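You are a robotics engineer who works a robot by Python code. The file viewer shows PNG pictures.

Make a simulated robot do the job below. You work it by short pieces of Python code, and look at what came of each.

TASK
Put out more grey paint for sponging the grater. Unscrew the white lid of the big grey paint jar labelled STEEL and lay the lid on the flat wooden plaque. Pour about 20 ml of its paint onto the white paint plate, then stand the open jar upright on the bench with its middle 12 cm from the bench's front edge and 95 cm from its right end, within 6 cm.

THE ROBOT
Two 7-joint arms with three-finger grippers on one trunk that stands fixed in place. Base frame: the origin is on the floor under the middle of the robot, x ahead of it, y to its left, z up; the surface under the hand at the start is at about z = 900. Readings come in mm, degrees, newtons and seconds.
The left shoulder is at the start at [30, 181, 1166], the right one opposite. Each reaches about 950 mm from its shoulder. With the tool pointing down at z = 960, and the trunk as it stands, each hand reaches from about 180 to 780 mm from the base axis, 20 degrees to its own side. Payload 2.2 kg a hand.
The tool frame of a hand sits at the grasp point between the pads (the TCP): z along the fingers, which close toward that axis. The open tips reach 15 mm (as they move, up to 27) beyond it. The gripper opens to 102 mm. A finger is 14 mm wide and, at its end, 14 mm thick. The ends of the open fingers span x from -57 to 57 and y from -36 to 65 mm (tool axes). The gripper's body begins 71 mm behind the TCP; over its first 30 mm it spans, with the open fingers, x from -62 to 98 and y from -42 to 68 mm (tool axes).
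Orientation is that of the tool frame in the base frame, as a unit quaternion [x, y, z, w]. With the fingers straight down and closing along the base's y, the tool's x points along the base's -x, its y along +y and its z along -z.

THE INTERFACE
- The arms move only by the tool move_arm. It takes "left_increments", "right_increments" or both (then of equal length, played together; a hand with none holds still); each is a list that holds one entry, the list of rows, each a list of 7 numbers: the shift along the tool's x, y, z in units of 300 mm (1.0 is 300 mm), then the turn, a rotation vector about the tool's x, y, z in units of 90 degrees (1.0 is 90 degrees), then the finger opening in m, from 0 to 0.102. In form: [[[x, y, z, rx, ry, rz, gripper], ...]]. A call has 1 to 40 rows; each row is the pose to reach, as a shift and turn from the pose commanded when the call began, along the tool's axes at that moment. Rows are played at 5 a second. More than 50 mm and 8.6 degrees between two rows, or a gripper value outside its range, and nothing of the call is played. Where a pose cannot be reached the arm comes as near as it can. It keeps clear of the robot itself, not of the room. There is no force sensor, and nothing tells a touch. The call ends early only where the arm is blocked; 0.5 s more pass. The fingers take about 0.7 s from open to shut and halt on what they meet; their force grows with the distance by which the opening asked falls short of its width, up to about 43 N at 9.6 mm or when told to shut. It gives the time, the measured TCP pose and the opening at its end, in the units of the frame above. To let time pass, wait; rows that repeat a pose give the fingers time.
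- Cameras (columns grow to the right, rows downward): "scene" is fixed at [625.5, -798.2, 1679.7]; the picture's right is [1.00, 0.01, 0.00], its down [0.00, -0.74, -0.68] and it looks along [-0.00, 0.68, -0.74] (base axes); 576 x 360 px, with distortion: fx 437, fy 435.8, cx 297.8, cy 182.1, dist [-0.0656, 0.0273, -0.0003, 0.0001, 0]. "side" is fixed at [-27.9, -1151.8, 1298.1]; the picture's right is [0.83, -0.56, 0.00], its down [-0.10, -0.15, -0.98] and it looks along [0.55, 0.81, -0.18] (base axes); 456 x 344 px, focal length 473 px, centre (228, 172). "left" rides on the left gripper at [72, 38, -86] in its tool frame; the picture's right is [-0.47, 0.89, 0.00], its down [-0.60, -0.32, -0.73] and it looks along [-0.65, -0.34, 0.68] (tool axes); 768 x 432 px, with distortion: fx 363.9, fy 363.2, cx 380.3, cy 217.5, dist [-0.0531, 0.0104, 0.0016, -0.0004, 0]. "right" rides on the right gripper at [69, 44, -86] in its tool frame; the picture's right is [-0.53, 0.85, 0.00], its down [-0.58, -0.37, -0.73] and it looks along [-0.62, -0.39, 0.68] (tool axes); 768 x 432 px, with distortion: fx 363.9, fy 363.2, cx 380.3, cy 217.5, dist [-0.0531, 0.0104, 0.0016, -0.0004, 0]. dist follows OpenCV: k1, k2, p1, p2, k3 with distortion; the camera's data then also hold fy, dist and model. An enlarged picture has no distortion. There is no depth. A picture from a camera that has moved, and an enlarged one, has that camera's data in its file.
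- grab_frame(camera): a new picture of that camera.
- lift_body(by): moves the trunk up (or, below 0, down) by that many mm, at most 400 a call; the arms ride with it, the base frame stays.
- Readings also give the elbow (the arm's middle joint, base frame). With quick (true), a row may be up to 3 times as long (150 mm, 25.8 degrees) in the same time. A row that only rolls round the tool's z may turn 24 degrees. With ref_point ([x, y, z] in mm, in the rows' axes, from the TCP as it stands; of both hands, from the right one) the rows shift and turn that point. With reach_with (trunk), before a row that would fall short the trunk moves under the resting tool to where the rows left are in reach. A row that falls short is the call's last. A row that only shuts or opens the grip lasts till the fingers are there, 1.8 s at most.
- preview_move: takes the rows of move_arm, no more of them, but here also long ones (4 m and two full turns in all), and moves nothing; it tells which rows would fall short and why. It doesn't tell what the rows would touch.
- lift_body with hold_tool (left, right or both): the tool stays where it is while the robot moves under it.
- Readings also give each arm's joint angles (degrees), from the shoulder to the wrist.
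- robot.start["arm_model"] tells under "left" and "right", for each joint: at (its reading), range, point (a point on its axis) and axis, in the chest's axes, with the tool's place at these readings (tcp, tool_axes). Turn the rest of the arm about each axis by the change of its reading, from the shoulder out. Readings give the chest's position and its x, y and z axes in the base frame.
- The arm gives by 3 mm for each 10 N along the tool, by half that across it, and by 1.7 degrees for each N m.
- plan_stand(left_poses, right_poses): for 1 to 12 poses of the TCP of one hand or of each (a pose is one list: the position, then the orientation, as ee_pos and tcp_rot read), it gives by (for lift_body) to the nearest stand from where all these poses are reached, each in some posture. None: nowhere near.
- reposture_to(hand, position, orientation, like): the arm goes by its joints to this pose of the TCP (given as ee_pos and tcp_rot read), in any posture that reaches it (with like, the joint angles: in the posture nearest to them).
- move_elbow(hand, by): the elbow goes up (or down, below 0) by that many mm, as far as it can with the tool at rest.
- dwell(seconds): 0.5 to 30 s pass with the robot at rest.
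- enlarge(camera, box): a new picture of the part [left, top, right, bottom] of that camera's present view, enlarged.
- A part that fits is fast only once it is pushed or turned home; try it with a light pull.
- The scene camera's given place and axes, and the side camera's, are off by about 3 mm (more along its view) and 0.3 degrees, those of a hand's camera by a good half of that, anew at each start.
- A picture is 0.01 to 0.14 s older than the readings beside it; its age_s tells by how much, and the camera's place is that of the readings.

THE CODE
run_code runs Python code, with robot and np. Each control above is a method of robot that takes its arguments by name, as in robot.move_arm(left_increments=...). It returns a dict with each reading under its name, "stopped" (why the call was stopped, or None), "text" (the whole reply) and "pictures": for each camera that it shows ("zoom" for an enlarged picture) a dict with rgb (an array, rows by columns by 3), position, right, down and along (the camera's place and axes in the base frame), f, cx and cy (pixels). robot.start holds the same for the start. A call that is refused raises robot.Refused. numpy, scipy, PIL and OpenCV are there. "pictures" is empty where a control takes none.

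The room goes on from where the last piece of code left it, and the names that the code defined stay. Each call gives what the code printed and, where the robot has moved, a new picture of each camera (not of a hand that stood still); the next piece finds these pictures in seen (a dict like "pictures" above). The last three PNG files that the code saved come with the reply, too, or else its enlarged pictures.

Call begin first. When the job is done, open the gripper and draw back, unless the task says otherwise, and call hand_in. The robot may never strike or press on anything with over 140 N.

Request:
begin()

```text
The code runs in /workdir/runs/start0.
t: 0.0
left_ee_pos: [543.0, 95.0, 1149.0]
left_tcp_rot: [0.0, 1.0, 0.0, -0.001]
left_grip_width: 100.1
left_joint angles: [-16.9, 23.3, 11.0, 84.5, -20.7, 68.5, 25.7]
left_elbow: [231.3, 223.0, 1473.0]
right_ee_pos: [498.1, -306.4, 1205.2]
right_tcp_rot: [-0.001, 1.0, 0.0, -0.001]
right_grip_width: 99.7
right_joint angles: [2.9, 8.6, 9.1, 87.6, -20.8, 74.6, 2.7]
right_elbow: [151.2, -309.9, 1493.3]
trunk travel left (down, up): [-250.0, 290.0]
chest position: [2.5, -0.8, 1163.9]
chest axes: [[1.0, -0.0002, -0.003], [0.0002, 1.0, 0.0006], [0.003, -0.0006, 1.0]]
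at 0 s; pictures: scene, right, left, side
```

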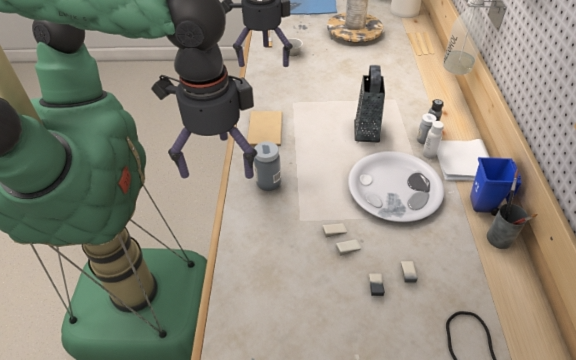

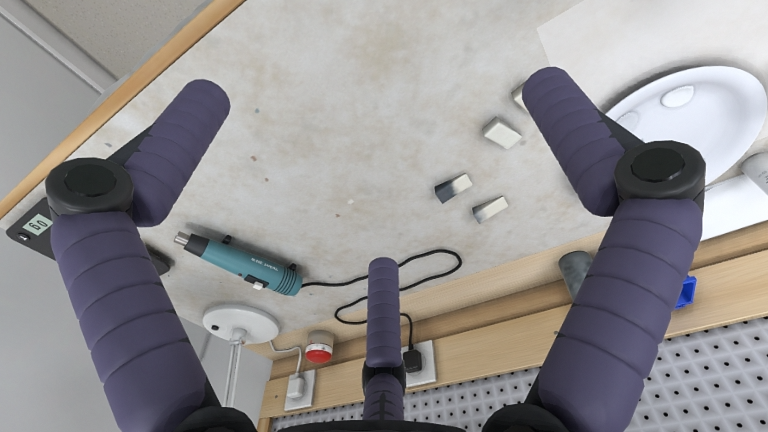

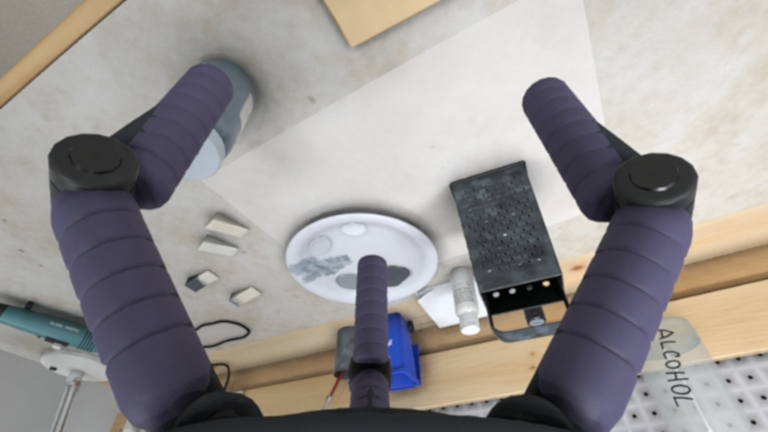

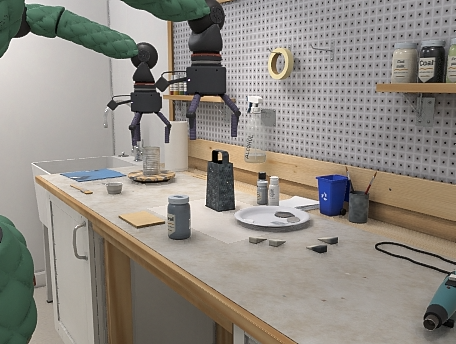

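```python
import json
print(robot.start.keys())
print(robot.start["arm_model"])
for k,v in robot.start["pictures"].items():
    print(k,{a:b for a,b in v.items() if a!='rgb'})
r=robot.enlarge(camera="scene",box=[220,100,320,200])
r=robot.enlarge(camera="side",box=[140,180,220,250])
r=robot.enlarge(camera="scene",box=[330,130,470,240])
```

```text
dict_keys(['stopped', 'text', 't', 'left_ee_pos', 'left_tcp_rot', 'left_grip_width', 'left_joint angles', 'left_elbow', 'right_ee_pos', 'right_tcp_rot', 'right_grip_width', 'right_joint angles', 'right_elbow', 'trunk travel left (down, up)', 'chest position', 'chest axes', 'pictures', 'arm_model'])
{'left': {'at': [-16.87, 23.25, 11.03, 84.47, -20.68, 68.51, 25.72], 'range': [[-129.0, 129.0], [-84.0, 118.0], [-26.0, 95.0], [2.0, 147.0], [-164.0, 164.0], [-115.0, 115.0], [-172.0, 172.0]], 'point': [[27.0, 124.5, -156.0], [26.5, 182.0, 1.3], [96.7, 220.9, 170.4], [227.3, 229.4, 309.6], [337.6, 191.2, 302.8], [535.0, 96.2, 217.7], [535.4, 96.1, 147.7]], 'axis': [[-0.0028, 0.3435, 0.9392], [0.2912, 0.8987, -0.3278], [0.2912, 0.8987, -0.3278], [0.2912, 0.8987, -0.3278], [-0.8401, 0.4042, 0.3618], [0.4341, 0.9009, 0.0015], [-0.005, 0.0007, 1.0]], 'slides': [False, False, False, False, False, False, False], 'tcp': [536.1, 96.0, -10.8], 'tool_axes': [[-1.0, 0.0002, -0.005], [0.0002, 1.0, -0.0007], [0.005, -0.0007, -1.0]]}, 'right': {'at': [2.86, 8.63, 9.07, 87.56, -20.79, 74.6, 2.68], 'range': [[-129.0, 129.0], [-84.0, 118.0], [-26.0, 95.0], [2.0, 147.0], [-164.0, 164.0], [-115.0, 115.0], [-172.0, 172.0]], 'point': [[27.0, -123.2, -155.8], [26.5, -180.5, 1.5], [54.0, -245.2, 175.0], [146.6, -306.6, 330.4], [263.1, -314.7, 335.9], [489.8, -304.2, 274.6], [490.1, -304.2, 204.6]], 'axis': [[0.0028, 0.3423, -0.9396], [0.0489, 0.9384, 0.342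], [0.0489, 0.9384, 0.342], [0.0489, 0.9384, 0.342], [0.9643, 0.0448, -0.2609], [-0.0466, 0.9989, -0.0007], [0.0049, -0.0004, -1.0]], 'slides': [False, False, False, False, False, False, False], 'tcp': [490.9, -304.3, 46.1], 'tool_axes': [[-1.0, 0.0001, -0.0049], [0.0001, 1.0, -0.0004], [0.0049, -0.0004, -1.0]]}}
scene {'position': array([ 625.5, -798.2, 1679.7]), 'right': array([1.    , 0.0065, 0.    ]), 'down': array([ 0.0048, -0.7362, -0.6767]), 'along': array([-0.0044,  0.6767, -0.7362]), 'f': 437.0, 'cx': 297.8, 'cy': 182.1, 'fy': 435.8, 'dist': array([-0.0656,  0.0273, -0.0003,  0.0001,  0.    ]), 'model': 'radial', 'age_s': 0.115}
right {'position': array([ 428.4, -262.2, 1292. ]), 'right': array([5.348e-01, 8.449e-01, 7.000e-04]), 'down': array([ 0.5773, -0.366 ,  0.7299]), 'along': array([ 0.6171, -0.39  , -0.6835]), 'f': 363.9, 'cx': 380.3, 'cy': 217.5, 'fy': 363.2, 'dist': array([-0.0531,  0.0104,  0.0016, -0.0004,  0.    ]), 'model': 'radial', 'age_s': 0.121}
left {'position': array([ 470.3,  134. , 1235.5]), 'right': array([ 4.665e-01,  8.845e-01, -5.000e-04]), 'down': array([ 0.6041, -0.3182,  0.7307]), 'along': array([ 0.6461, -0.3412, -0.6827]), 'f': 363.9, 'cx': 380.3, 'cy': 217.5, 'fy': 363.2, 'dist': array([-0.0531,  0.0104,  0.0016, -0.0004,  0.    ]), 'model': 'radial', 'age_s': 0.114}
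side {'position': array([  -27.9, -1151.8,  1298.1]), 'right': array([ 0.8265, -0.563 ,  0.    ]), 'down': array([-0.0998, -0.1465, -0.9842]), 'along': array([ 0.5541,  0.8134, -0.1773]), 'f': 472.6, 'cx': 228.0, 'cy': 172.0, 'age_s': 0.116}
at 0 s; pictures: 002_zoom.png, 003_zoom.png, 004_zoom.png
```

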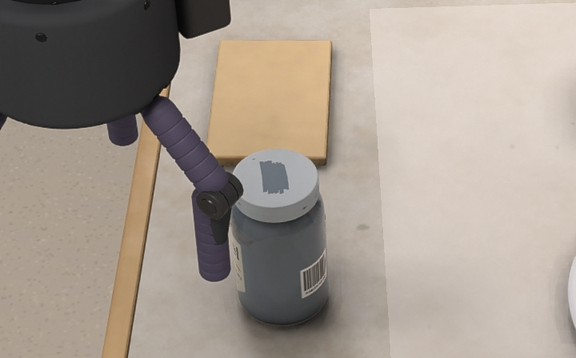

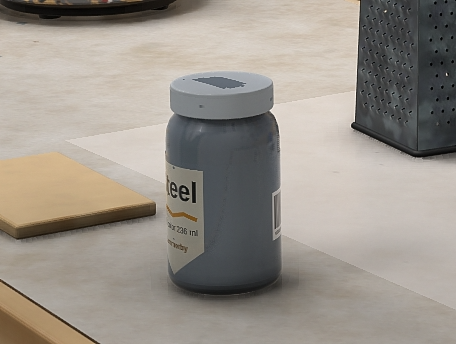

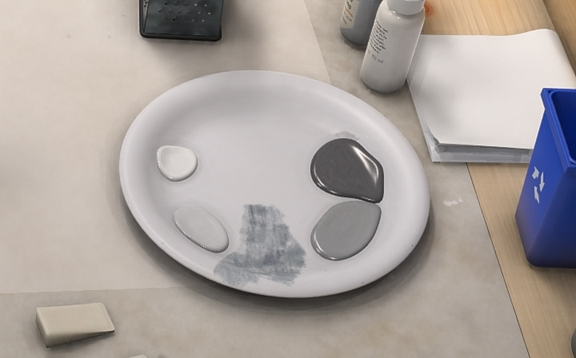

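```python
import cv2
from scipy.spatial.transform import Rotation as Rot
from PIL import Image
np.set_printoptions(precision=2,suppress=True,linewidth=150)
def ray(p,u,v):
    fy=p.get('fy',p['f'])
    if 'dist' in p and p['dist'] is not None:
        K=np.array([[p['f'],0,p['cx']],[0,fy,p['cy']],[0,0,1.]])
        xy=cv2.undistortPointsIter(np.array([[[u,v]]],float),K,np.array(p['dist'],float),None,None,(3,50,1e-9))[0,0]
    else:
        xy=np.array([(u-p['cx'])/p['f'],(v-p['cy'])/fy])
    d=np.array(p['along'])+xy[0]*np.array(p['right'])+xy[1]*np.array(p['down'])
    return np.array(p['position'],float),d/np.linalg.norm(d)
def onz(p,u,v,z):
    o,d=ray(p,u,v); return o+d*(z-o[2])/d[2]
def proj(p,X):
    X=np.atleast_2d(np.array(X,float))-p['position']
    c=np.stack([X@p['right'],X@p['down'],X@p['along']],1)
    x=c[:,0]/c[:,2];y=c[:,1]/c[:,2]
    fy=p.get('fy',p['f'])
    if 'dist' in p and p['dist'] is not None:
        k1,k2,p1,p2,k3=p['dist'];r2=x*x+y*y
        f=1+k1*r2+k2*r2*r2+k3*r2**3
        x,y=x*f+2*p1*x*y+p2*(r2+2*x*x),y*f+p1*(r2+2*y*y)+2*p2*x*y
    return np.stack([x*p['f']+p['cx'],y*fy+p['cy']],1)
def tri(*rs):
    A=np.zeros((3,3));b=np.zeros(3)
    for o,d in rs:
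        M=np.eye(3)-np.outer(d,d);A+=M;b+=M@o
    X=np.linalg.solve(A,b)
    return X,[np.linalg.norm((np.eye(3)-np.outer(d,d))@(X-o)) for o,d in rs]
S0=robot.start['pictures']
za=robot.enlarge(camera="scene",box=[220,100,320,200])['pictures']['zoom']
zb=robot.enlarge(camera="side",box=[140,180,220,250])['pictures']['zoom']
print({a:b for a,b in za.items() if a!='rgb'})
print({a:b for a,b in zb.items() if a!='rgb'})
print('lid top',tri(ray(za,275,178),ray(zb,222,82)))
print('plaque front right corner top', tri(ray(za,327,158),ray(zb,156,203)))
for n,uv in dict(pl_a=(221,41),pl_b=(332,41),pl_c=(327,158),pl_d=(206,158)).items(): print(n,onz(za,*uv,908))
sc=S0['scene']
for uv in [(200,359),(222,210),(243,70),(193,359),(396,185),(349,185),(443,185),(396,152),(396,221)]: print(uv,onz(sc,*uv,900))
r_=S0['right']
for uv in [(0,218),(245,0),(8,232)]: print(uv,onz(r_,*uv,900))
```

```text
{'position': array([ 625.5, -798.2, 1679.7]), 'right': array([1.  , 0.01, 0.  ]), 'down': array([ 0.  , -0.74, -0.68]), 'along': array([-0.  ,  0.68, -0.74]), 'f': 1556.8, 'cx': 387.5, 'cy': 294.3, 'age_s': 0.115}
{'position': array([  -27.9, -1151.8,  1298.1]), 'right': array([ 0.83, -0.56,  0.  ]), 'down': array([-0.1 , -0.15, -0.98]), 'along': array([ 0.55,  0.81, -0.18]), 'f': 2322.3, 'cx': 463.9, 'cy': -39.3, 'age_s': 0.116}
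lid top (array([ 547.97,  -82.4 , 1012.45]), [np.float64(3.6992698868269795), np.float64(3.6992698868270533)])
plaque front right corner top (array([573.08,  49.22, 909.73]), [np.float64(4.0908067356481235), np.float64(4.090806735648213)])
pl_a [487.29 182.65 908.  ]
pl_b [575.17 183.23 908.  ]
pl_c [575.7  46.4 908. ]
pl_d [487.1   45.82 908.  ]
(200, 359) [ 449.3  -512.14  900.  ]
(222, 210) [ 447.53 -169.82  900.  ]
(243, 70) [442.55 405.14 900.  ]
(193, 359) [ 436.77 -512.36  900.  ]
(396, 185) [858.2  -89.54 900.  ]
(349, 185) [744.34 -90.24 900.  ]
(443, 185) [973.07 -88.85 900.  ]
(396, 152) [875.21  26.6  900.  ]
(396, 221) [ 842.32 -199.18  900.  ]
(0, 218) [  445.56 -1016.12   900.  ]
(245, 0) [ 448.19 -430.65  900.  ]
(8, 232) [  468.29 -1046.46   900.  ]
at 0 s; pictures: 005_zoom.png, 006_zoom.png
```

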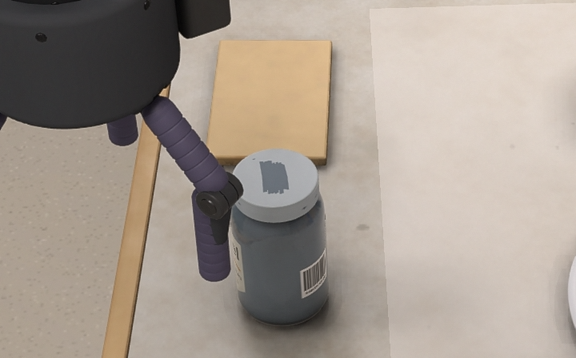

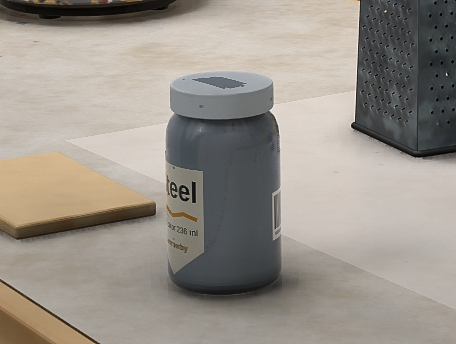

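```python
state={'left':None,'right':None}
last=dict(robot.start)
def upd(r):
    global last
    if 'left_ee_pos' in r: last=r
    if r.get('stopped'): print('STOPPED:',r['stopped'])
    return r
def pose(h):
    return np.array(last[h+'_ee_pos'],float),Rot.from_quat(last[h+'_tcp_rot'])
def save(name,img): Image.fromarray(np.asarray(img).astype(np.uint8)).save(name)
def zoom(cam,box): return robot.enlarge(camera=cam,box=[int(b) for b in box])['pictures']['zoom']
ims=[];ims2=[];Z=[]
for g in [0.1,0.072,0.054]:
    r=upd(robot.move_arm(right_increments=[[[0,0,0,0,0,0,g]]*4]))
    print(r['text'][:600])
    z=zoom('side',[140,0,290,150]);z2=zoom('scene',[130,40,290,200])
    Z.append((z,z2));ims.append(z['rgb']);ims2.append(z2['rgb'])
save('a.png',np.hstack(ims));save('b.png',np.hstack(ims2))
```

```text
t: 1.7
left_ee_pos: [543.2, 95.2, 1148.6]
left_tcp_rot: [0.0, 1.0, 0.001, -0.001]
left_grip_width: 100.1
left_joint angles: [-16.8, 23.3, 11.0, 84.4, -20.7, 68.5, 25.7]
left_elbow: [233.2, 227.8, 1473.5]
right_ee_pos: [496.2, -305.7, 1207.5]
right_tcp_rot: [-0.001, 1.0, 0.001, -0.001]
right_grip_width: 99.7
right_joint angles: [2.8, 8.4, 9.0, 87.7, -20.7, 74.8, 2.7]
right_elbow: [151.3, -308.1, 1496.7]
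right joints allow a turn about the tool's z of: [170.0, -170.0]
trunk travel left (down, up): [-250.0, 290.0]
chest position: [2.5, -0.8, 1163.9]
chest axes: [[1.0, 0.0, -0.0029], [0.0, 1.0, 0.
t: 3.1
left_ee_pos: [543.3, 95.2, 1148.5]
left_tcp_rot: [0.0, 1.0, 0.001, -0.001]
left_grip_width: 100.1
left_joint angles: [-16.8, 23.3, 11.0, 84.4, -20.7, 68.5, 25.7]
left_elbow: [233.2, 227.8, 1473.5]
right_ee_pos: [496.4, -305.4, 1207.8]
right_tcp_rot: [-0.001, 1.0, 0.001, -0.002]
right_grip_width: 69.4
right_joint angles: [2.7, 8.5, 9.0, 87.6, -20.7, 74.9, 2.7]
right_elbow: [148.9, -307.1, 1491.6]
right joints allow a turn about the tool's z of: [170.0, -170.0]
trunk travel left (down, up): [-250.0, 290.0]
chest position: [2.6, -0.8, 1163.9]
chest axes: [[1.0, 0.0, -0.003], [0.0, 1.0, 0.0
t: 4.5
left_ee_pos: [543.3, 95.2, 1148.5]
left_tcp_rot: [0.0, 1.0, 0.001, -0.001]
left_grip_width: 100.1
left_joint angles: [-16.8, 23.3, 11.0, 84.4, -20.7, 68.5, 25.7]
left_elbow: [233.2, 227.8, 1473.5]
right_ee_pos: [495.7, -305.2, 1207.1]
right_tcp_rot: [0.0, 1.0, 0.002, -0.001]
right_grip_width: 51.5
right_joint angles: [2.8, 8.4, 9.0, 87.7, -20.7, 74.9, 2.7]
right_elbow: [149.3, -309.5, 1498.3]
right joints allow a turn about the tool's z of: [170.0, -170.0]
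trunk travel left (down, up): [-250.0, 290.0]
chest position: [2.6, -0.8, 1163.9]
chest axes: [[1.0, 0.0, -0.003], [0.0, 1.0, 0.0006
at 5 s; pictures: scene, right, side, a.png, b.png
```

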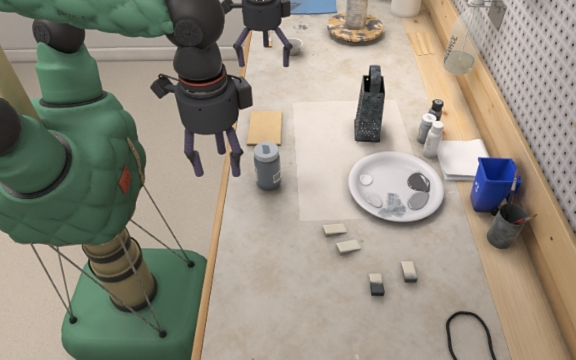

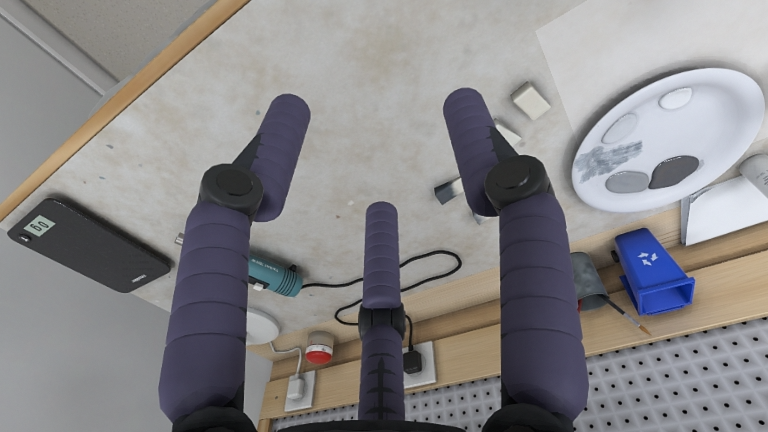

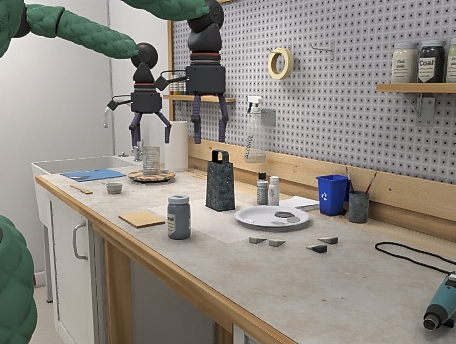

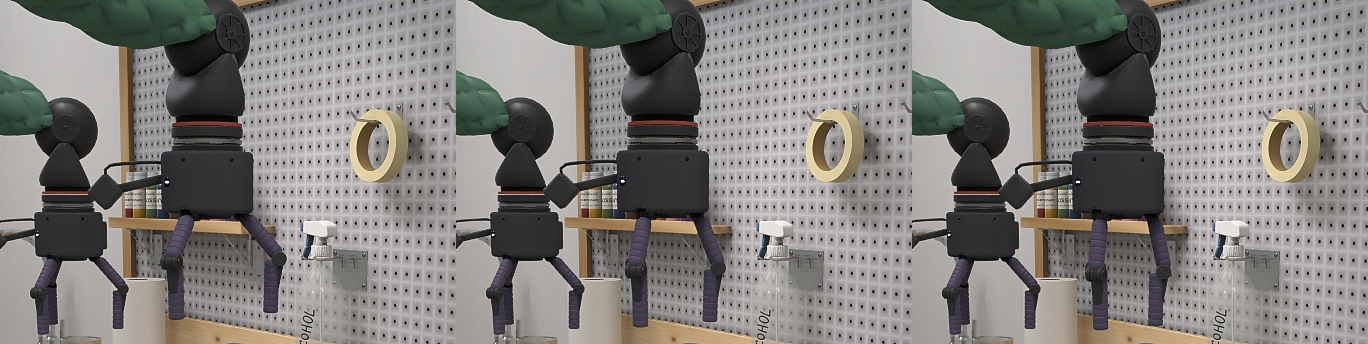

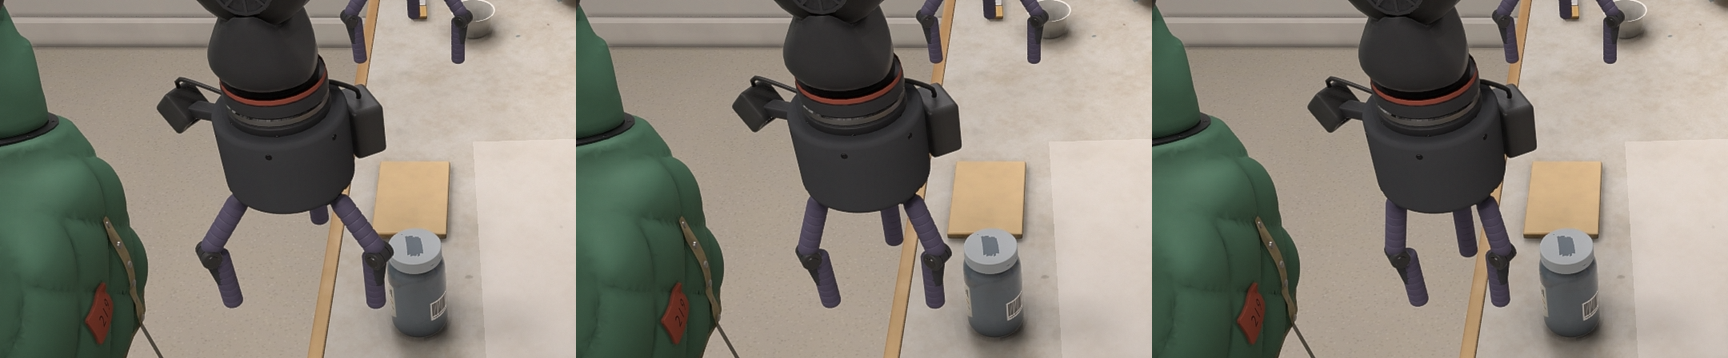

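```python
z=zoom('side',[160,55,250,150]);z2=zoom('scene',[145,70,265,190])
P,R=pose('right')
def draw(p,pts,col=(255,0,0),img=None,rad=2):
    im=np.ascontiguousarray(p['rgb']).copy() if img is None else img
    for u,v in proj(p,pts):
        if abs(u)<5000 and abs(v)<5000: cv2.circle(im,(int(round(u)),int(round(v))),rad,col,-1)
    return im
rr=51.5/2+7
pts=[]
for a in [90,210,330]:
    for zz in [27,0,-20,-71]:
        pts.append(P+R.apply([rr*np.cos(np.radians(a)),rr*np.sin(np.radians(a)),zz]))
pts.append(P)
i1=draw(z,pts);i2=draw(z2,pts)
save('a.png',cv2.resize(i1,None,fx=2,fy=2,interpolation=cv2.INTER_CUBIC));save('b.png',cv2.resize(i2,None,fx=2,fy=2,interpolation=cv2.INTER_CUBIC))
print(z['f'],z2['f'])
z3=zoom('right',[0,120,240,320]); save('c.png',z3['rgb'])
```

```text
1711.2 1286.6
at 5 s; pictures: a.png, b.png, c.png
```

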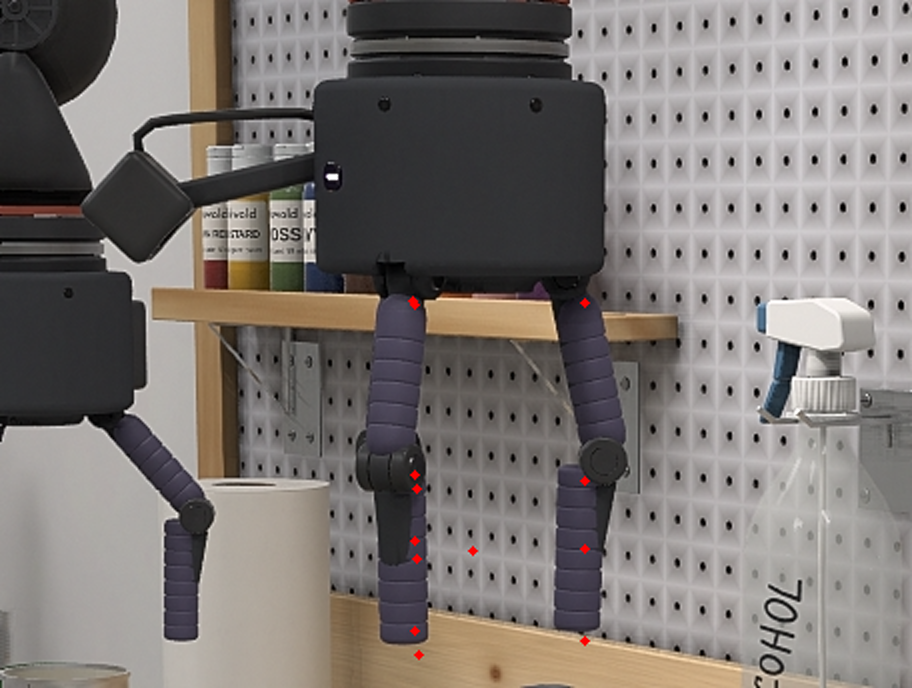

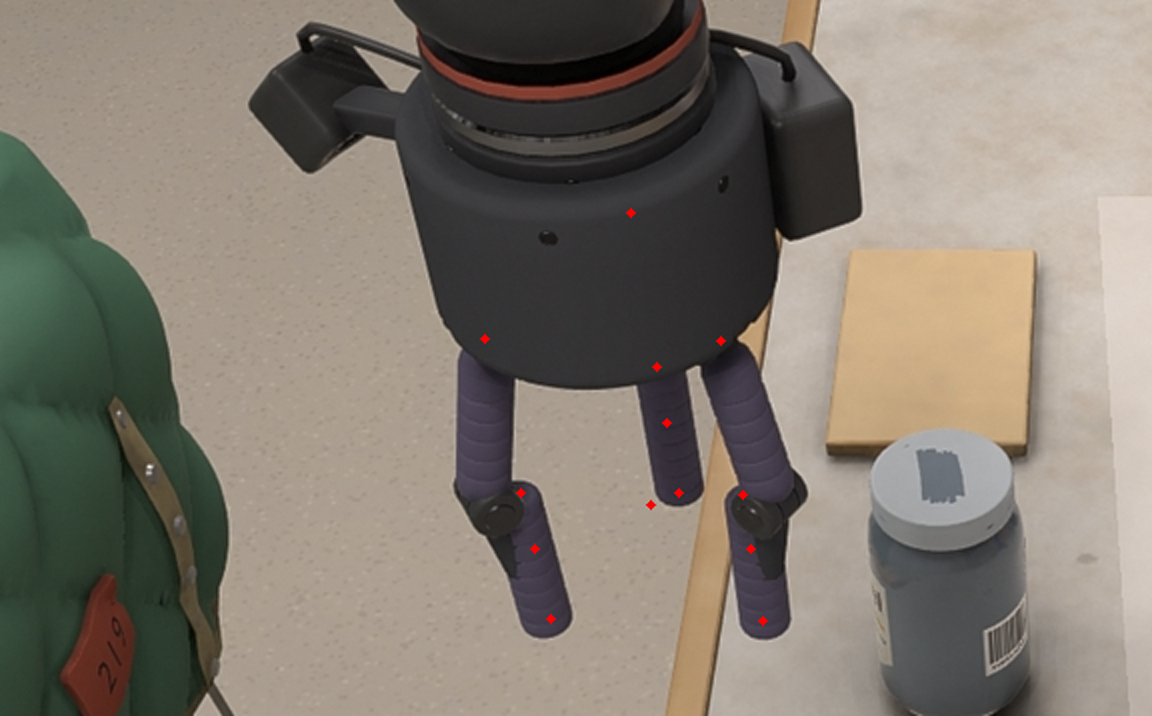

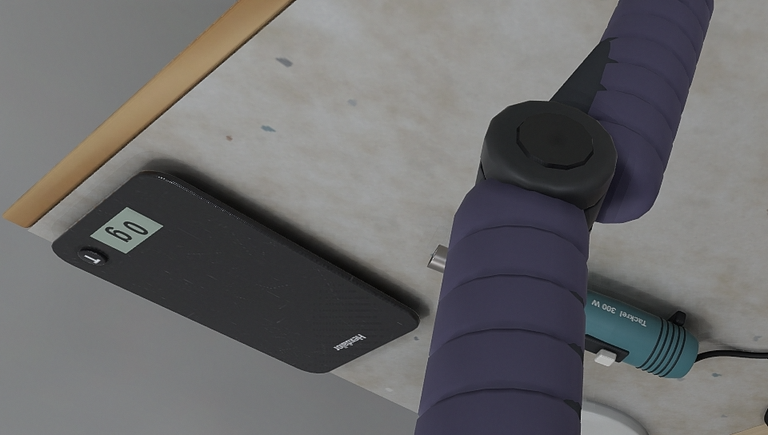

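```python
from scipy.spatial.transform import Slerp
cmd={h:list(pose(h)) for h in ('left','right')}
grip={'left':0.1,'right':0.054}
def Rdown(az_x):
    # tool z down, tool x at world azimuth az_x (deg)
    a=np.radians(az_x);x=np.array([np.cos(a),np.sin(a),0]);z=np.array([0,0,-1.]);return Rot.from_matrix(np.stack([x,np.cross(z,x),z],1))
def rows_for(h,poses,gs):
    P0,R0=cmd[h];out=[]
    for (P,R),g in zip(poses,gs):
        out.append([float(v) for v in list(R0.inv().apply(np.array(P)-P0)/300)+list((R0.inv()*R).as_rotvec()/(np.pi/2))]+[float(g)])
    return out
def interp(P0,R0,P,R,step=25,ang=6,n=None):
    P=np.array(P,float)
    if n is None: n=max(1,int(np.ceil(max(np.linalg.norm(P-P0)/step,np.degrees((R0.inv()*R).magnitude())/ang))))
    rv=(R0.inv()*R).as_rotvec()
    return [(P0+(P-P0)*t,R0*Rot.from_rotvec(rv*t)) for t in np.arange(1,n+1)/n]
def rep(h):
    P,R=pose(h);e=(R*cmd[h][1].inv()).as_rotvec()
    print(h,'t',last['t'],'pos',P,'err',P-cmd[h][0],'rerr',np.degrees(e),'grip',last[h+'_grip_width'],'J',last[h+'_joint angles'],'elb',last[h+'_elbow'])
def play(h,poses,gs=None,quiet=False,**kw):
    if gs is None: gs=grip[h]
    if np.isscalar(gs): gs=[gs]*len(poses)
    r=None
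    for i in range(0,len(poses),40):
        ps=poses[i:i+40];g=gs[i:i+40]
        r=upd(robot.move_arm(**{h+'_increments':[rows_for(h,ps,g)]},**kw))
        grip[h]=g[-1]
        extra=[l for l in r['text'].split('\n') if not any(l.startswith(k) for k in ('t:','left_','right_','trunk travel','chest','left joints allow','right joints allow','at '))]
        if extra: print('\n'.join(extra))
        if r.get('stopped') or 'short' in r['text']:
            print('!! call ended early; commanded pose reset to measured');cmd[h]=list(pose(h));rep(h);raise RuntimeError('early')
        cmd[h]=[np.array(ps[-1][0],float),ps[-1][1]]
    if not quiet: rep(h)
    return r
def goto(h,P,R=None,g=None,step=25,ang=6,hold=0,**kw):
    if R is None:R=cmd[h][1]
    ps=interp(*cmd[h],P,R,step,ang);ps+= [ps[-1]]*hold
    return play(h,ps,g,**kw)
def preview(h,poses,g=None):
    r=robot.preview_move(**{h+'_increments':[rows_for(h,poses,[grip[h] if g is None else g]*len(poses))]});print(r['text']);return r
def grab(c): return robot.grab_frame(camera=c)['pictures'][c]
J=np.array([548.,-82,900])
r=goto('left',[548,-82,1110],Rdown(180),0.1)
L1=grab('left')
r=goto('left',[548,-82,1080],Rdown(90),0.1)
L2=grab('left')
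save('a.png',L1['rgb'])
print(r['text'])
```

```text
left t 7.5 pos [ 546.5  -82.3 1111.8] err [-1.5 -0.3  1.8] rerr [0.11 0.11 0.  ] grip 100.1 J [-30.9, 39.0, 12.1, 71.9, -18.5, 68.6, 39.4] elb [277.8, 122.9, 1437.9]
left t 11.1 pos [ 548.   -81.8 1082. ] err [0.  0.2 2. ] rerr [ 0.08  0.08 -0.24] grip 100.1 J [-30.1, 40.4, 12.2, 74.2, -19.3, 64.7, -50.0] elb [283.1, 121.7, 1428.2]
t: 11.1
left_ee_pos: [548.0, -81.8, 1082.0]
left_tcp_rot: [0.709, 0.706, 0.0, -0.001]
left_grip_width: 100.1
left_joint angles: [-30.1, 40.4, 12.2, 74.2, -19.3, 64.7, -50.0]
left_elbow: [283.1, 121.7, 1428.2]
right_ee_pos: [495.8, -306.1, 1207.5]
right_tcp_rot: [0.0, 1.0, 0.002, -0.001]
right_grip_width: 51.5
right_joint angles: [2.7, 8.4, 9.0, 87.7, -20.7, 75.0, 2.7]
right_elbow: [146.7, -306.8, 1495.4]
left joints allow a turn about the tool's z of: [120.0, -220.0]
trunk travel left (down, up): [-250.0, 290.0]
chest position: [3.5, -2.0, 1165.1]
chest axes: [[1.0, 0.0, -0.0031], [0.0, 1.0, 0.0013], [0.0031, -0.0013, 1.0]]
at 11 s; pictures: scene, left, side, a.png
```

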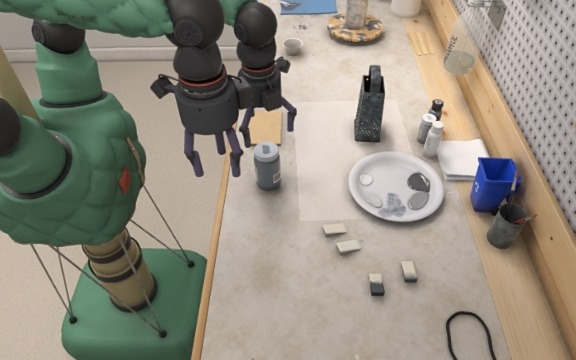

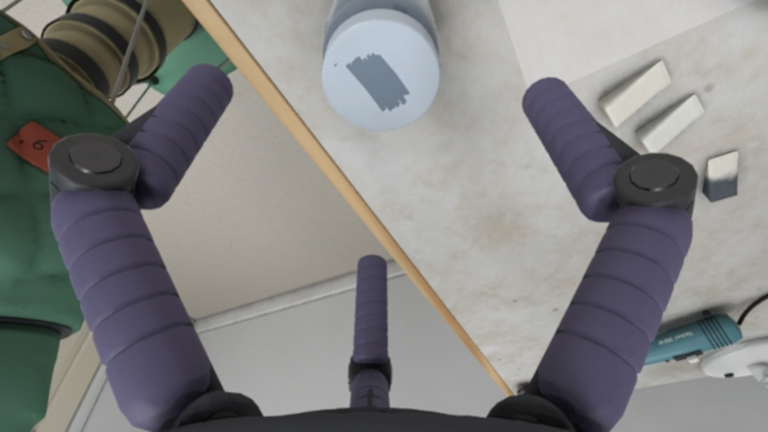

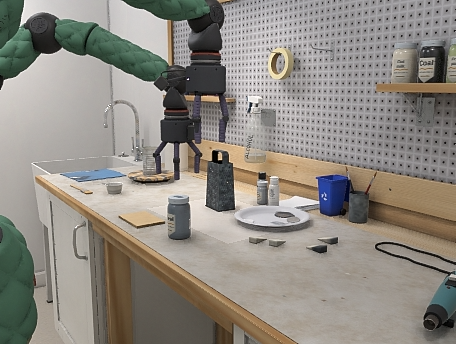

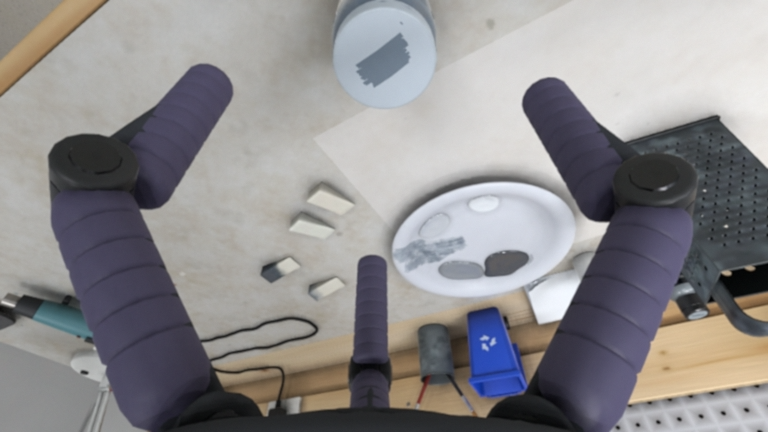

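```python
Lz2=zoom('left',[290,0,470,140])
r=goto('left',[548,-82,1080],Rdown(0),0.1)
L3=grab('left');Lz3=zoom('left',[290,0,470,140])
def crop(p,box,s=4):
    l,t,r_,b=box;return cv2.resize(p['rgb'][t:b,l:r_],None,fx=s,fy=s,interpolation=cv2.INTER_CUBIC)
save('a.png',np.hstack([crop(p,(310,0,460,140)) for p in (L1,L2,L3)]))
save('b.png',np.hstack([Lz2['rgb'],Lz3['rgb']]))
```

```text
left t 14.7 pos [ 547.7  -81.9 1081.9] err [-0.3  0.1  1.9] rerr [ 0.11 -0.11 -0.23] grip 100.1 J [-30.1, 41.0, 10.8, 75.3, -19.4, 64.4, -139.9] elb [283.3, 123.0, 1432.0]
at 15 s; pictures: scene, left, side, a.png, b.png
```

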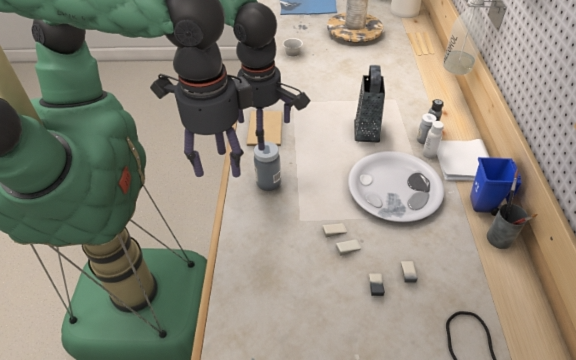

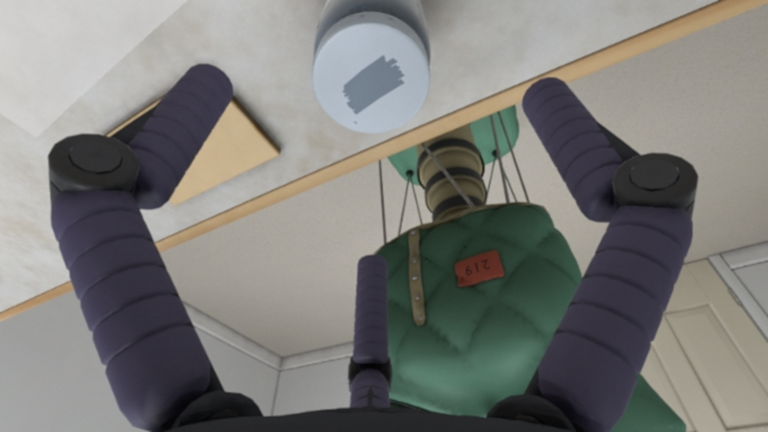

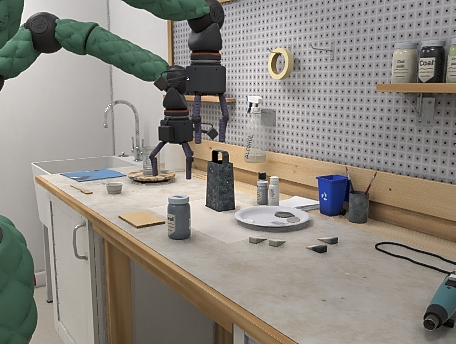

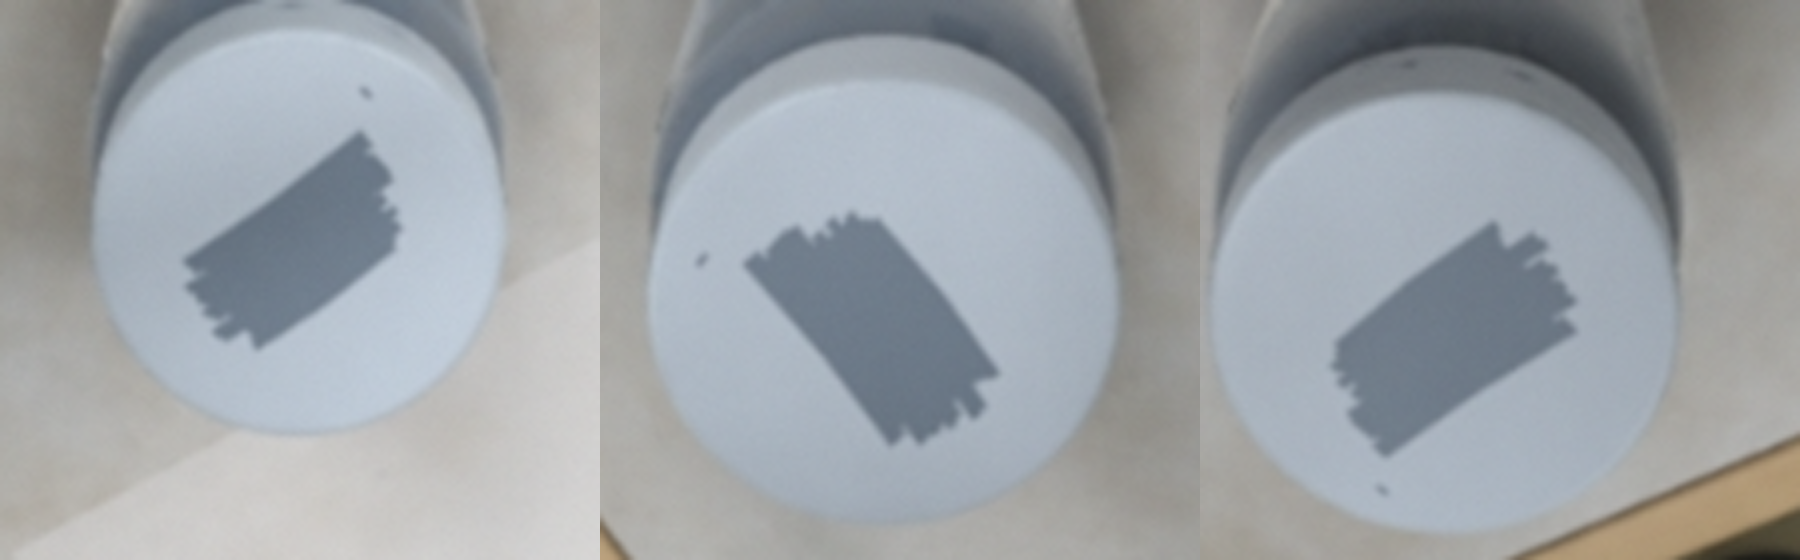

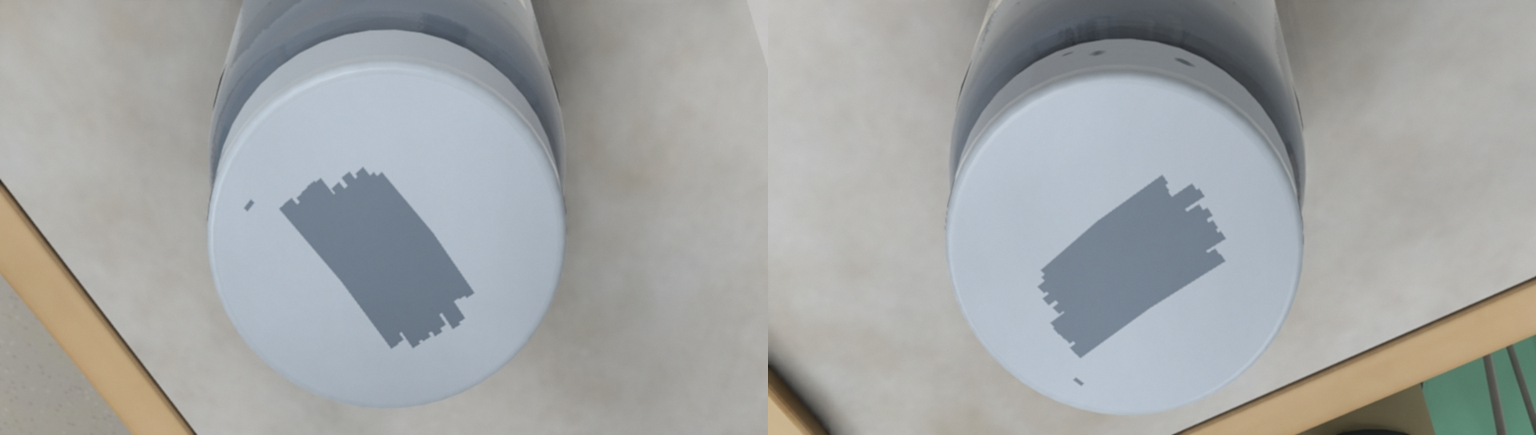

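```python
from scipy.optimize import least_squares
def uncrop(x,y,box,s=4,off=0): return ((x-off+0.5)/s-0.5+box[0],(y+0.5)/s-0.5+box[1])
bx=(310,0)
E=[(L1,[uncrop(x,y,bx) for x,y in [(92,230),(506,230),(300,436),(300,27)]]),
   (L2,[uncrop(x,y,bx,off=600) for x,y in [(648,300),(1119,300),(885,526),(885,76)]]),
   (L3,[uncrop(x,y,bx,off=1200) for x,y in [(1211,310),(1679,310),(1447,534),(1440,88)]])]
def fitcirc(E,x0):
    def res(x): return [np.linalg.norm(onz(p,u,v,x[2])[:2]-x[:2])-x[3] for p,uv in E for u,v in uv]
    s=least_squares(res,x0);return s.x,np.round(s.fun,1)
print(fitcirc(E,[548,-82,1012,27]))
print('dot',tri(ray(L1,*uncrop(365,93,bx)),ray(L2,*uncrop(702,261,bx,off=600)),ray(L3,*uncrop(1382,490,bx,off=1200))))
print('corner',tri(ray(L1,*uncrop(257,351,bx)),ray(L2,*uncrop(1000,374,bx,off=600)),ray(L3,*uncrop(1496,220,bx,off=1200))))
print('paper corner',tri(ray(L1,313,138),ray(L2,526,86)))
def Rtilt(az,th):
    a=np.radians(az);t=np.radians(th);s=np.array([np.cos(a),np.sin(a),0]);up=np.array([0,0,1.])
    z=np.sin(t)*s-np.cos(t)*up;y=-np.cos(t)*s-np.sin(t)*up
    return Rot.from_matrix(np.stack([np.cross(y,z),y,z],1))
def pinch(Jc,az,th,hp,e):
    R=Rtilt(az,th);return np.array([Jc[0],Jc[1],900+hp])+R.apply([0,21.65,-(23.4-e)]),R
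for az in (45,60,75,90):
    P,R=pinch(J,az,51,70,6)
    print(az,P,R.as_quat())
    preview('right',[(P-R.apply([0,0,80]),R)])
```

```text
(array([ 550.08,  -78.93, 1007.58,   27.4 ]), array([ 0.7, -0.7, -0.2,  0.6,  0.2, -0.6,  1.2, -0.8,  1.6, -2. , -0.8,  0.8]))
dot (array([ 535.93,  -62.16, 1008.4 ]), [np.float64(1.0873387541239834), np.float64(1.0936169839343592), np.float64(2.0854199833476366)])
corner (array([ 559.7 ,  -90.39, 1008.29]), [np.float64(0.8540398521520671), np.float64(1.0311930812452281), np.float64(1.810910462361784)])
paper corner (array([ 628.56, -196.35,  888.37]), [np.float64(5.462639643436863), np.float64(5.46263964343697)])
45 [ 528.8  -101.2   964.12] [ 0.83 -0.35  0.16 -0.4 ]
every row is in reach
60 [ 534.43 -105.51  964.12] [ 0.87 -0.23  0.11 -0.42]
right hand would fall short: row 1 (row 1: joint 3, 7 at its end (1 is at the shoulder); short by 36.0 mm and 23.0 degrees; another posture of the arm reaches the last pose; with reach_with the robot looks for a place from which the rows are in reach)
75 [ 540.97 -108.22  964.12] [ 0.89 -0.12  0.06 -0.43]
right hand would fall short: row 1 (row 1: joint 3, 7 at its end (1 is at the shoulder); short by 43.0 mm and 30.0 degrees; another posture of the arm reaches the last pose; with reach_with the robot looks for a place from which the rows are in reach)
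90 [ 548.   -109.15  964.12] [ 0.9  -0.    0.   -0.43]
every row is in reach
at 15 s; pictures: scene, side
```

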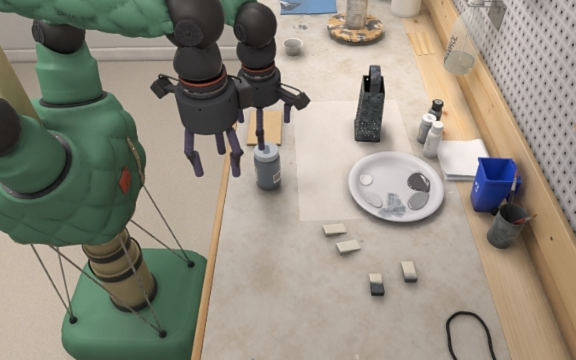

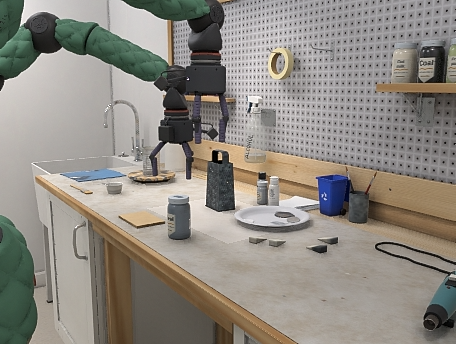

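```python
zs=zoom('side',[141,188,217,246]); zc=zoom('scene',[219,136,315,196])
print(zs['f'],zc['f'])
def circ(c,r,n=60,R=None):
    a=np.linspace(0,2*np.pi,n,endpoint=False);p=np.stack([r*np.cos(a),r*np.sin(a),0*a],1)
    if R is not None:p=R.apply(p)
    return np.array(c)+p
def over(p,ptsets,s=3,box=None):
    im=cv2.resize(p['rgb'],None,fx=s,fy=s,interpolation=cv2.INTER_CUBIC)
    cols=[(255,0,0),(0,255,0),(0,0,255),(255,255,0),(255,0,255),(0,255,255)]
    for i,pts in enumerate(ptsets):
        for u,v in (proj(p,pts)+0.5)*s-0.5:
            if abs(u)<9000 and abs(v)<9000: cv2.circle(im,(int(round(u)),int(round(v))),1,cols[i%6],-1)
    if box is not None: im=im[box[1]*s:box[3]*s,box[0]*s:box[2]*s]
    return im
sets=[circ([550,-79,1008.5],27.5),circ([550,-79,900],30.5)]
save('a.png',over(zs,sets,3));save('b.png',over(zc,sets,3,[150,0,420,358]))
```

```text
2802.8 2593.2
at 15 s; pictures: a.png, b.png
```

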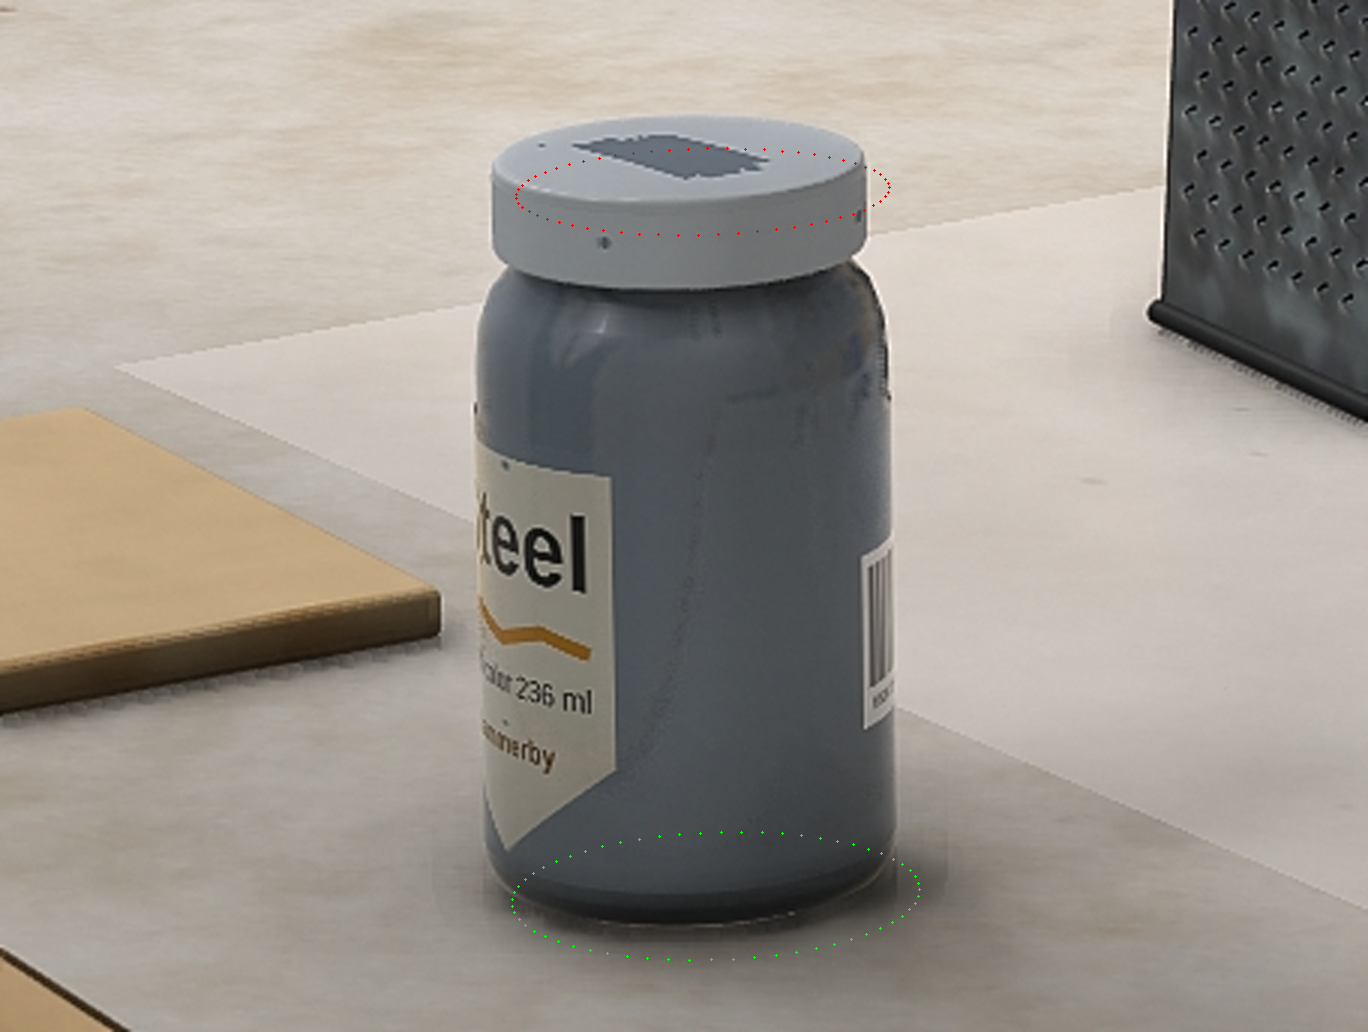

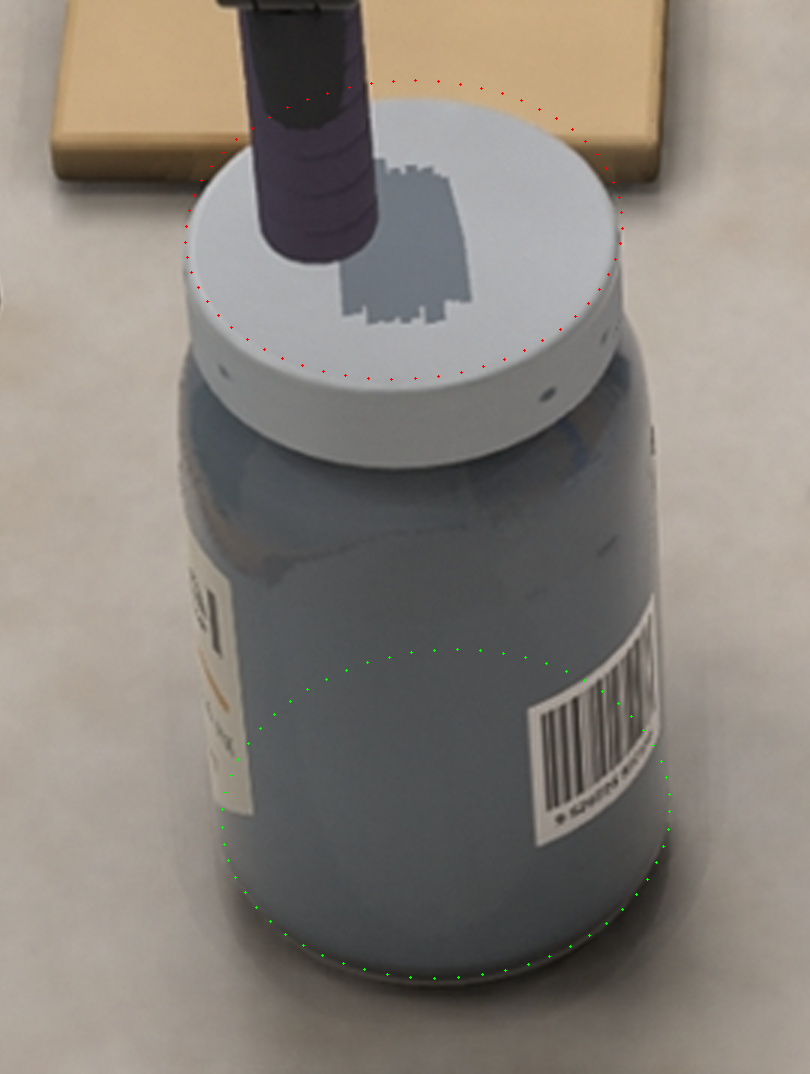

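```python
AM=robot.start['arm_model']
def fk(h,q,chest=None,full=False):
    m=AM[h];Rm=np.eye(3);t=np.zeros(3);pts=[]
    for i in range(7):
        a=np.array(m['axis'][i]);a=a/np.linalg.norm(a);p=np.array(m['point'][i])
        pts.append(Rm@p+t)
        Ri=Rot.from_rotvec(a*np.radians(q[i]-m['at'][i])).as_matrix()
        t=Rm@(p-Ri@p)+t;Rm=Rm@Ri
    C=np.array(last['chest position']) if chest is None else np.array(chest);A=np.array(last['chest axes']).T
    P=C+A@(Rm@np.array(m['tcp'])+t);R=Rot.from_matrix(A@Rm@np.array(m['tool_axes']).T)
    if full: return P,R,[C+A@p for p in pts]
    return P,R
def ik(h,P,R,q0=None,chest=None,w=0.02):
    if q0 is None:q0=np.array(last[h+'_joint angles'])
    lo,hi=np.array(AM[h]['range']).T
    q0=np.clip(q0,lo+1,hi-1)
    def res(q):
        p,r=fk(h,q,chest);return np.r_[p-P,np.degrees((r*R.inv()).as_rotvec())*3,w*(q[1:4]-q0[1:4])]
    s=least_squares(res,q0,bounds=(lo+0.5,hi-0.5));return s.x,np.linalg.norm(s.fun[:6])
print(fk('left',last['left_joint angles'])[0],last['left_ee_pos'])
J=np.array([550.,-79,900])
for h,azs in (('right',(0,20,30,45,60,75,90)),('left',(-30,-45,-60,-90))):
  for az in azs:
    P,R=pinch(J,az,51,70,6)
    for j7 in (-150,150,0):
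        q0=np.array(last[h+'_joint angles']);q0[6]=j7
        q,e=ik(h,P,R,q0)
        if e<1: print(h,az,np.round(q),round(e,2),np.round(fk(h,q,full=True)[2][3]))
```

```text
[ 543.23  -81.91 1085.64] [547.7, -81.9, 1081.9]
right 0 [ -14.   21.   35.  117.   32.  -48. -120.] 0.0 [ 267. -213. 1419.]
right 0 [ -14.   21.   35.  117. -148.   48.   60.] 0.0 [ 267. -213. 1419.]
right 20 [  -2.   18.   33.  118.   -1.  -36. -116.] 0.0 [ 256. -267. 1419.]
right 20 [  -2.   18.   33.  118.   -1.  -36. -116.] 0.0 [ 256. -267. 1419.]
right 30 [   3.   17.   32.  116.  -22.  -30. -108.] 0.0 [ 253. -287. 1417.]
right 30 [  3.  17.  32. 116. 158.  30.  72.] 0.0 [ 253. -287. 1417.]
right 30 [   3.   17.   32.  116.  -22.  -30. -108.] 0.0 [ 253. -287. 1417.]
right 45 [  9.  19.  30. 111. -62. -26. -84.] 0.0 [ 254. -309. 1409.]
right 45 [  9.  19.  30. 111. 118.  26.  96.] 0.0 [ 254. -309. 1409.]
right 45 [  9.  19.  30. 111. -62. -26. -84.] 0.0 [ 254. -309. 1409.]
right 60 [ 12.  23.  27. 104.  78.  30. 122.] 0.0 [ 265. -320. 1397.]
right 60 [  12.   23.   27.  104. -102.  -30.  -58.] 0.0 [ 265. -320. 1397.]
right 75 [ 13.  29.  24.  95.  53.  40. 135.] 0.0 [ 284. -323. 1379.]
right 75 [  13.   29.   24.   95. -126.  -40.  -45.] 0.0 [ 284. -323. 1379.]
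right 90 [ 12.  36.  20.  85.  39.  53. 140.] 0.0 [ 309. -318. 1356.]
right 90 [  12.   36.   20.   85. -141.  -53.  -40.] 0.0 [ 309. -318. 1356.]
left -30 [ -20.   -1.   79.   78. -163.   20. -125.] 0.17 [ 206.  184. 1368.]
left -30 [-20.  31.  28. 113.   9. -35.  62.] 0.0 [ 288.  168. 1412.]
left -30 [-20.  31.  28. 113.   9. -35.  62.] 0.0 [ 288.  168. 1412.]
left -45 [-13.  30.  26. 111. -22. -26.  75.] 0.0 [ 294.  203. 1407.]
left -45 [-13.  30.  26. 111. -22. -26.  75.] 0.0 [ 294.  203. 1407.]
left -60 [ -8.  32.  24. 105. -67. -23. 104.] 0.0 [ 302.  225. 1397.]
left -60 [ -8.  32.  24. 105. 113.  23. -76.] 0.0 [ 302.  225. 1397.]
left -90 [  -3.   42.   19.   88. -130.  -42.  142.] 0.0 [ 335.  231. 1360.]
left -90 [ -3.  41.  19.  88.  50.  42. -38.] 0.0 [ 335.  231. 1360.]
at 15 s; pictures: none, as the robot has not moved
```

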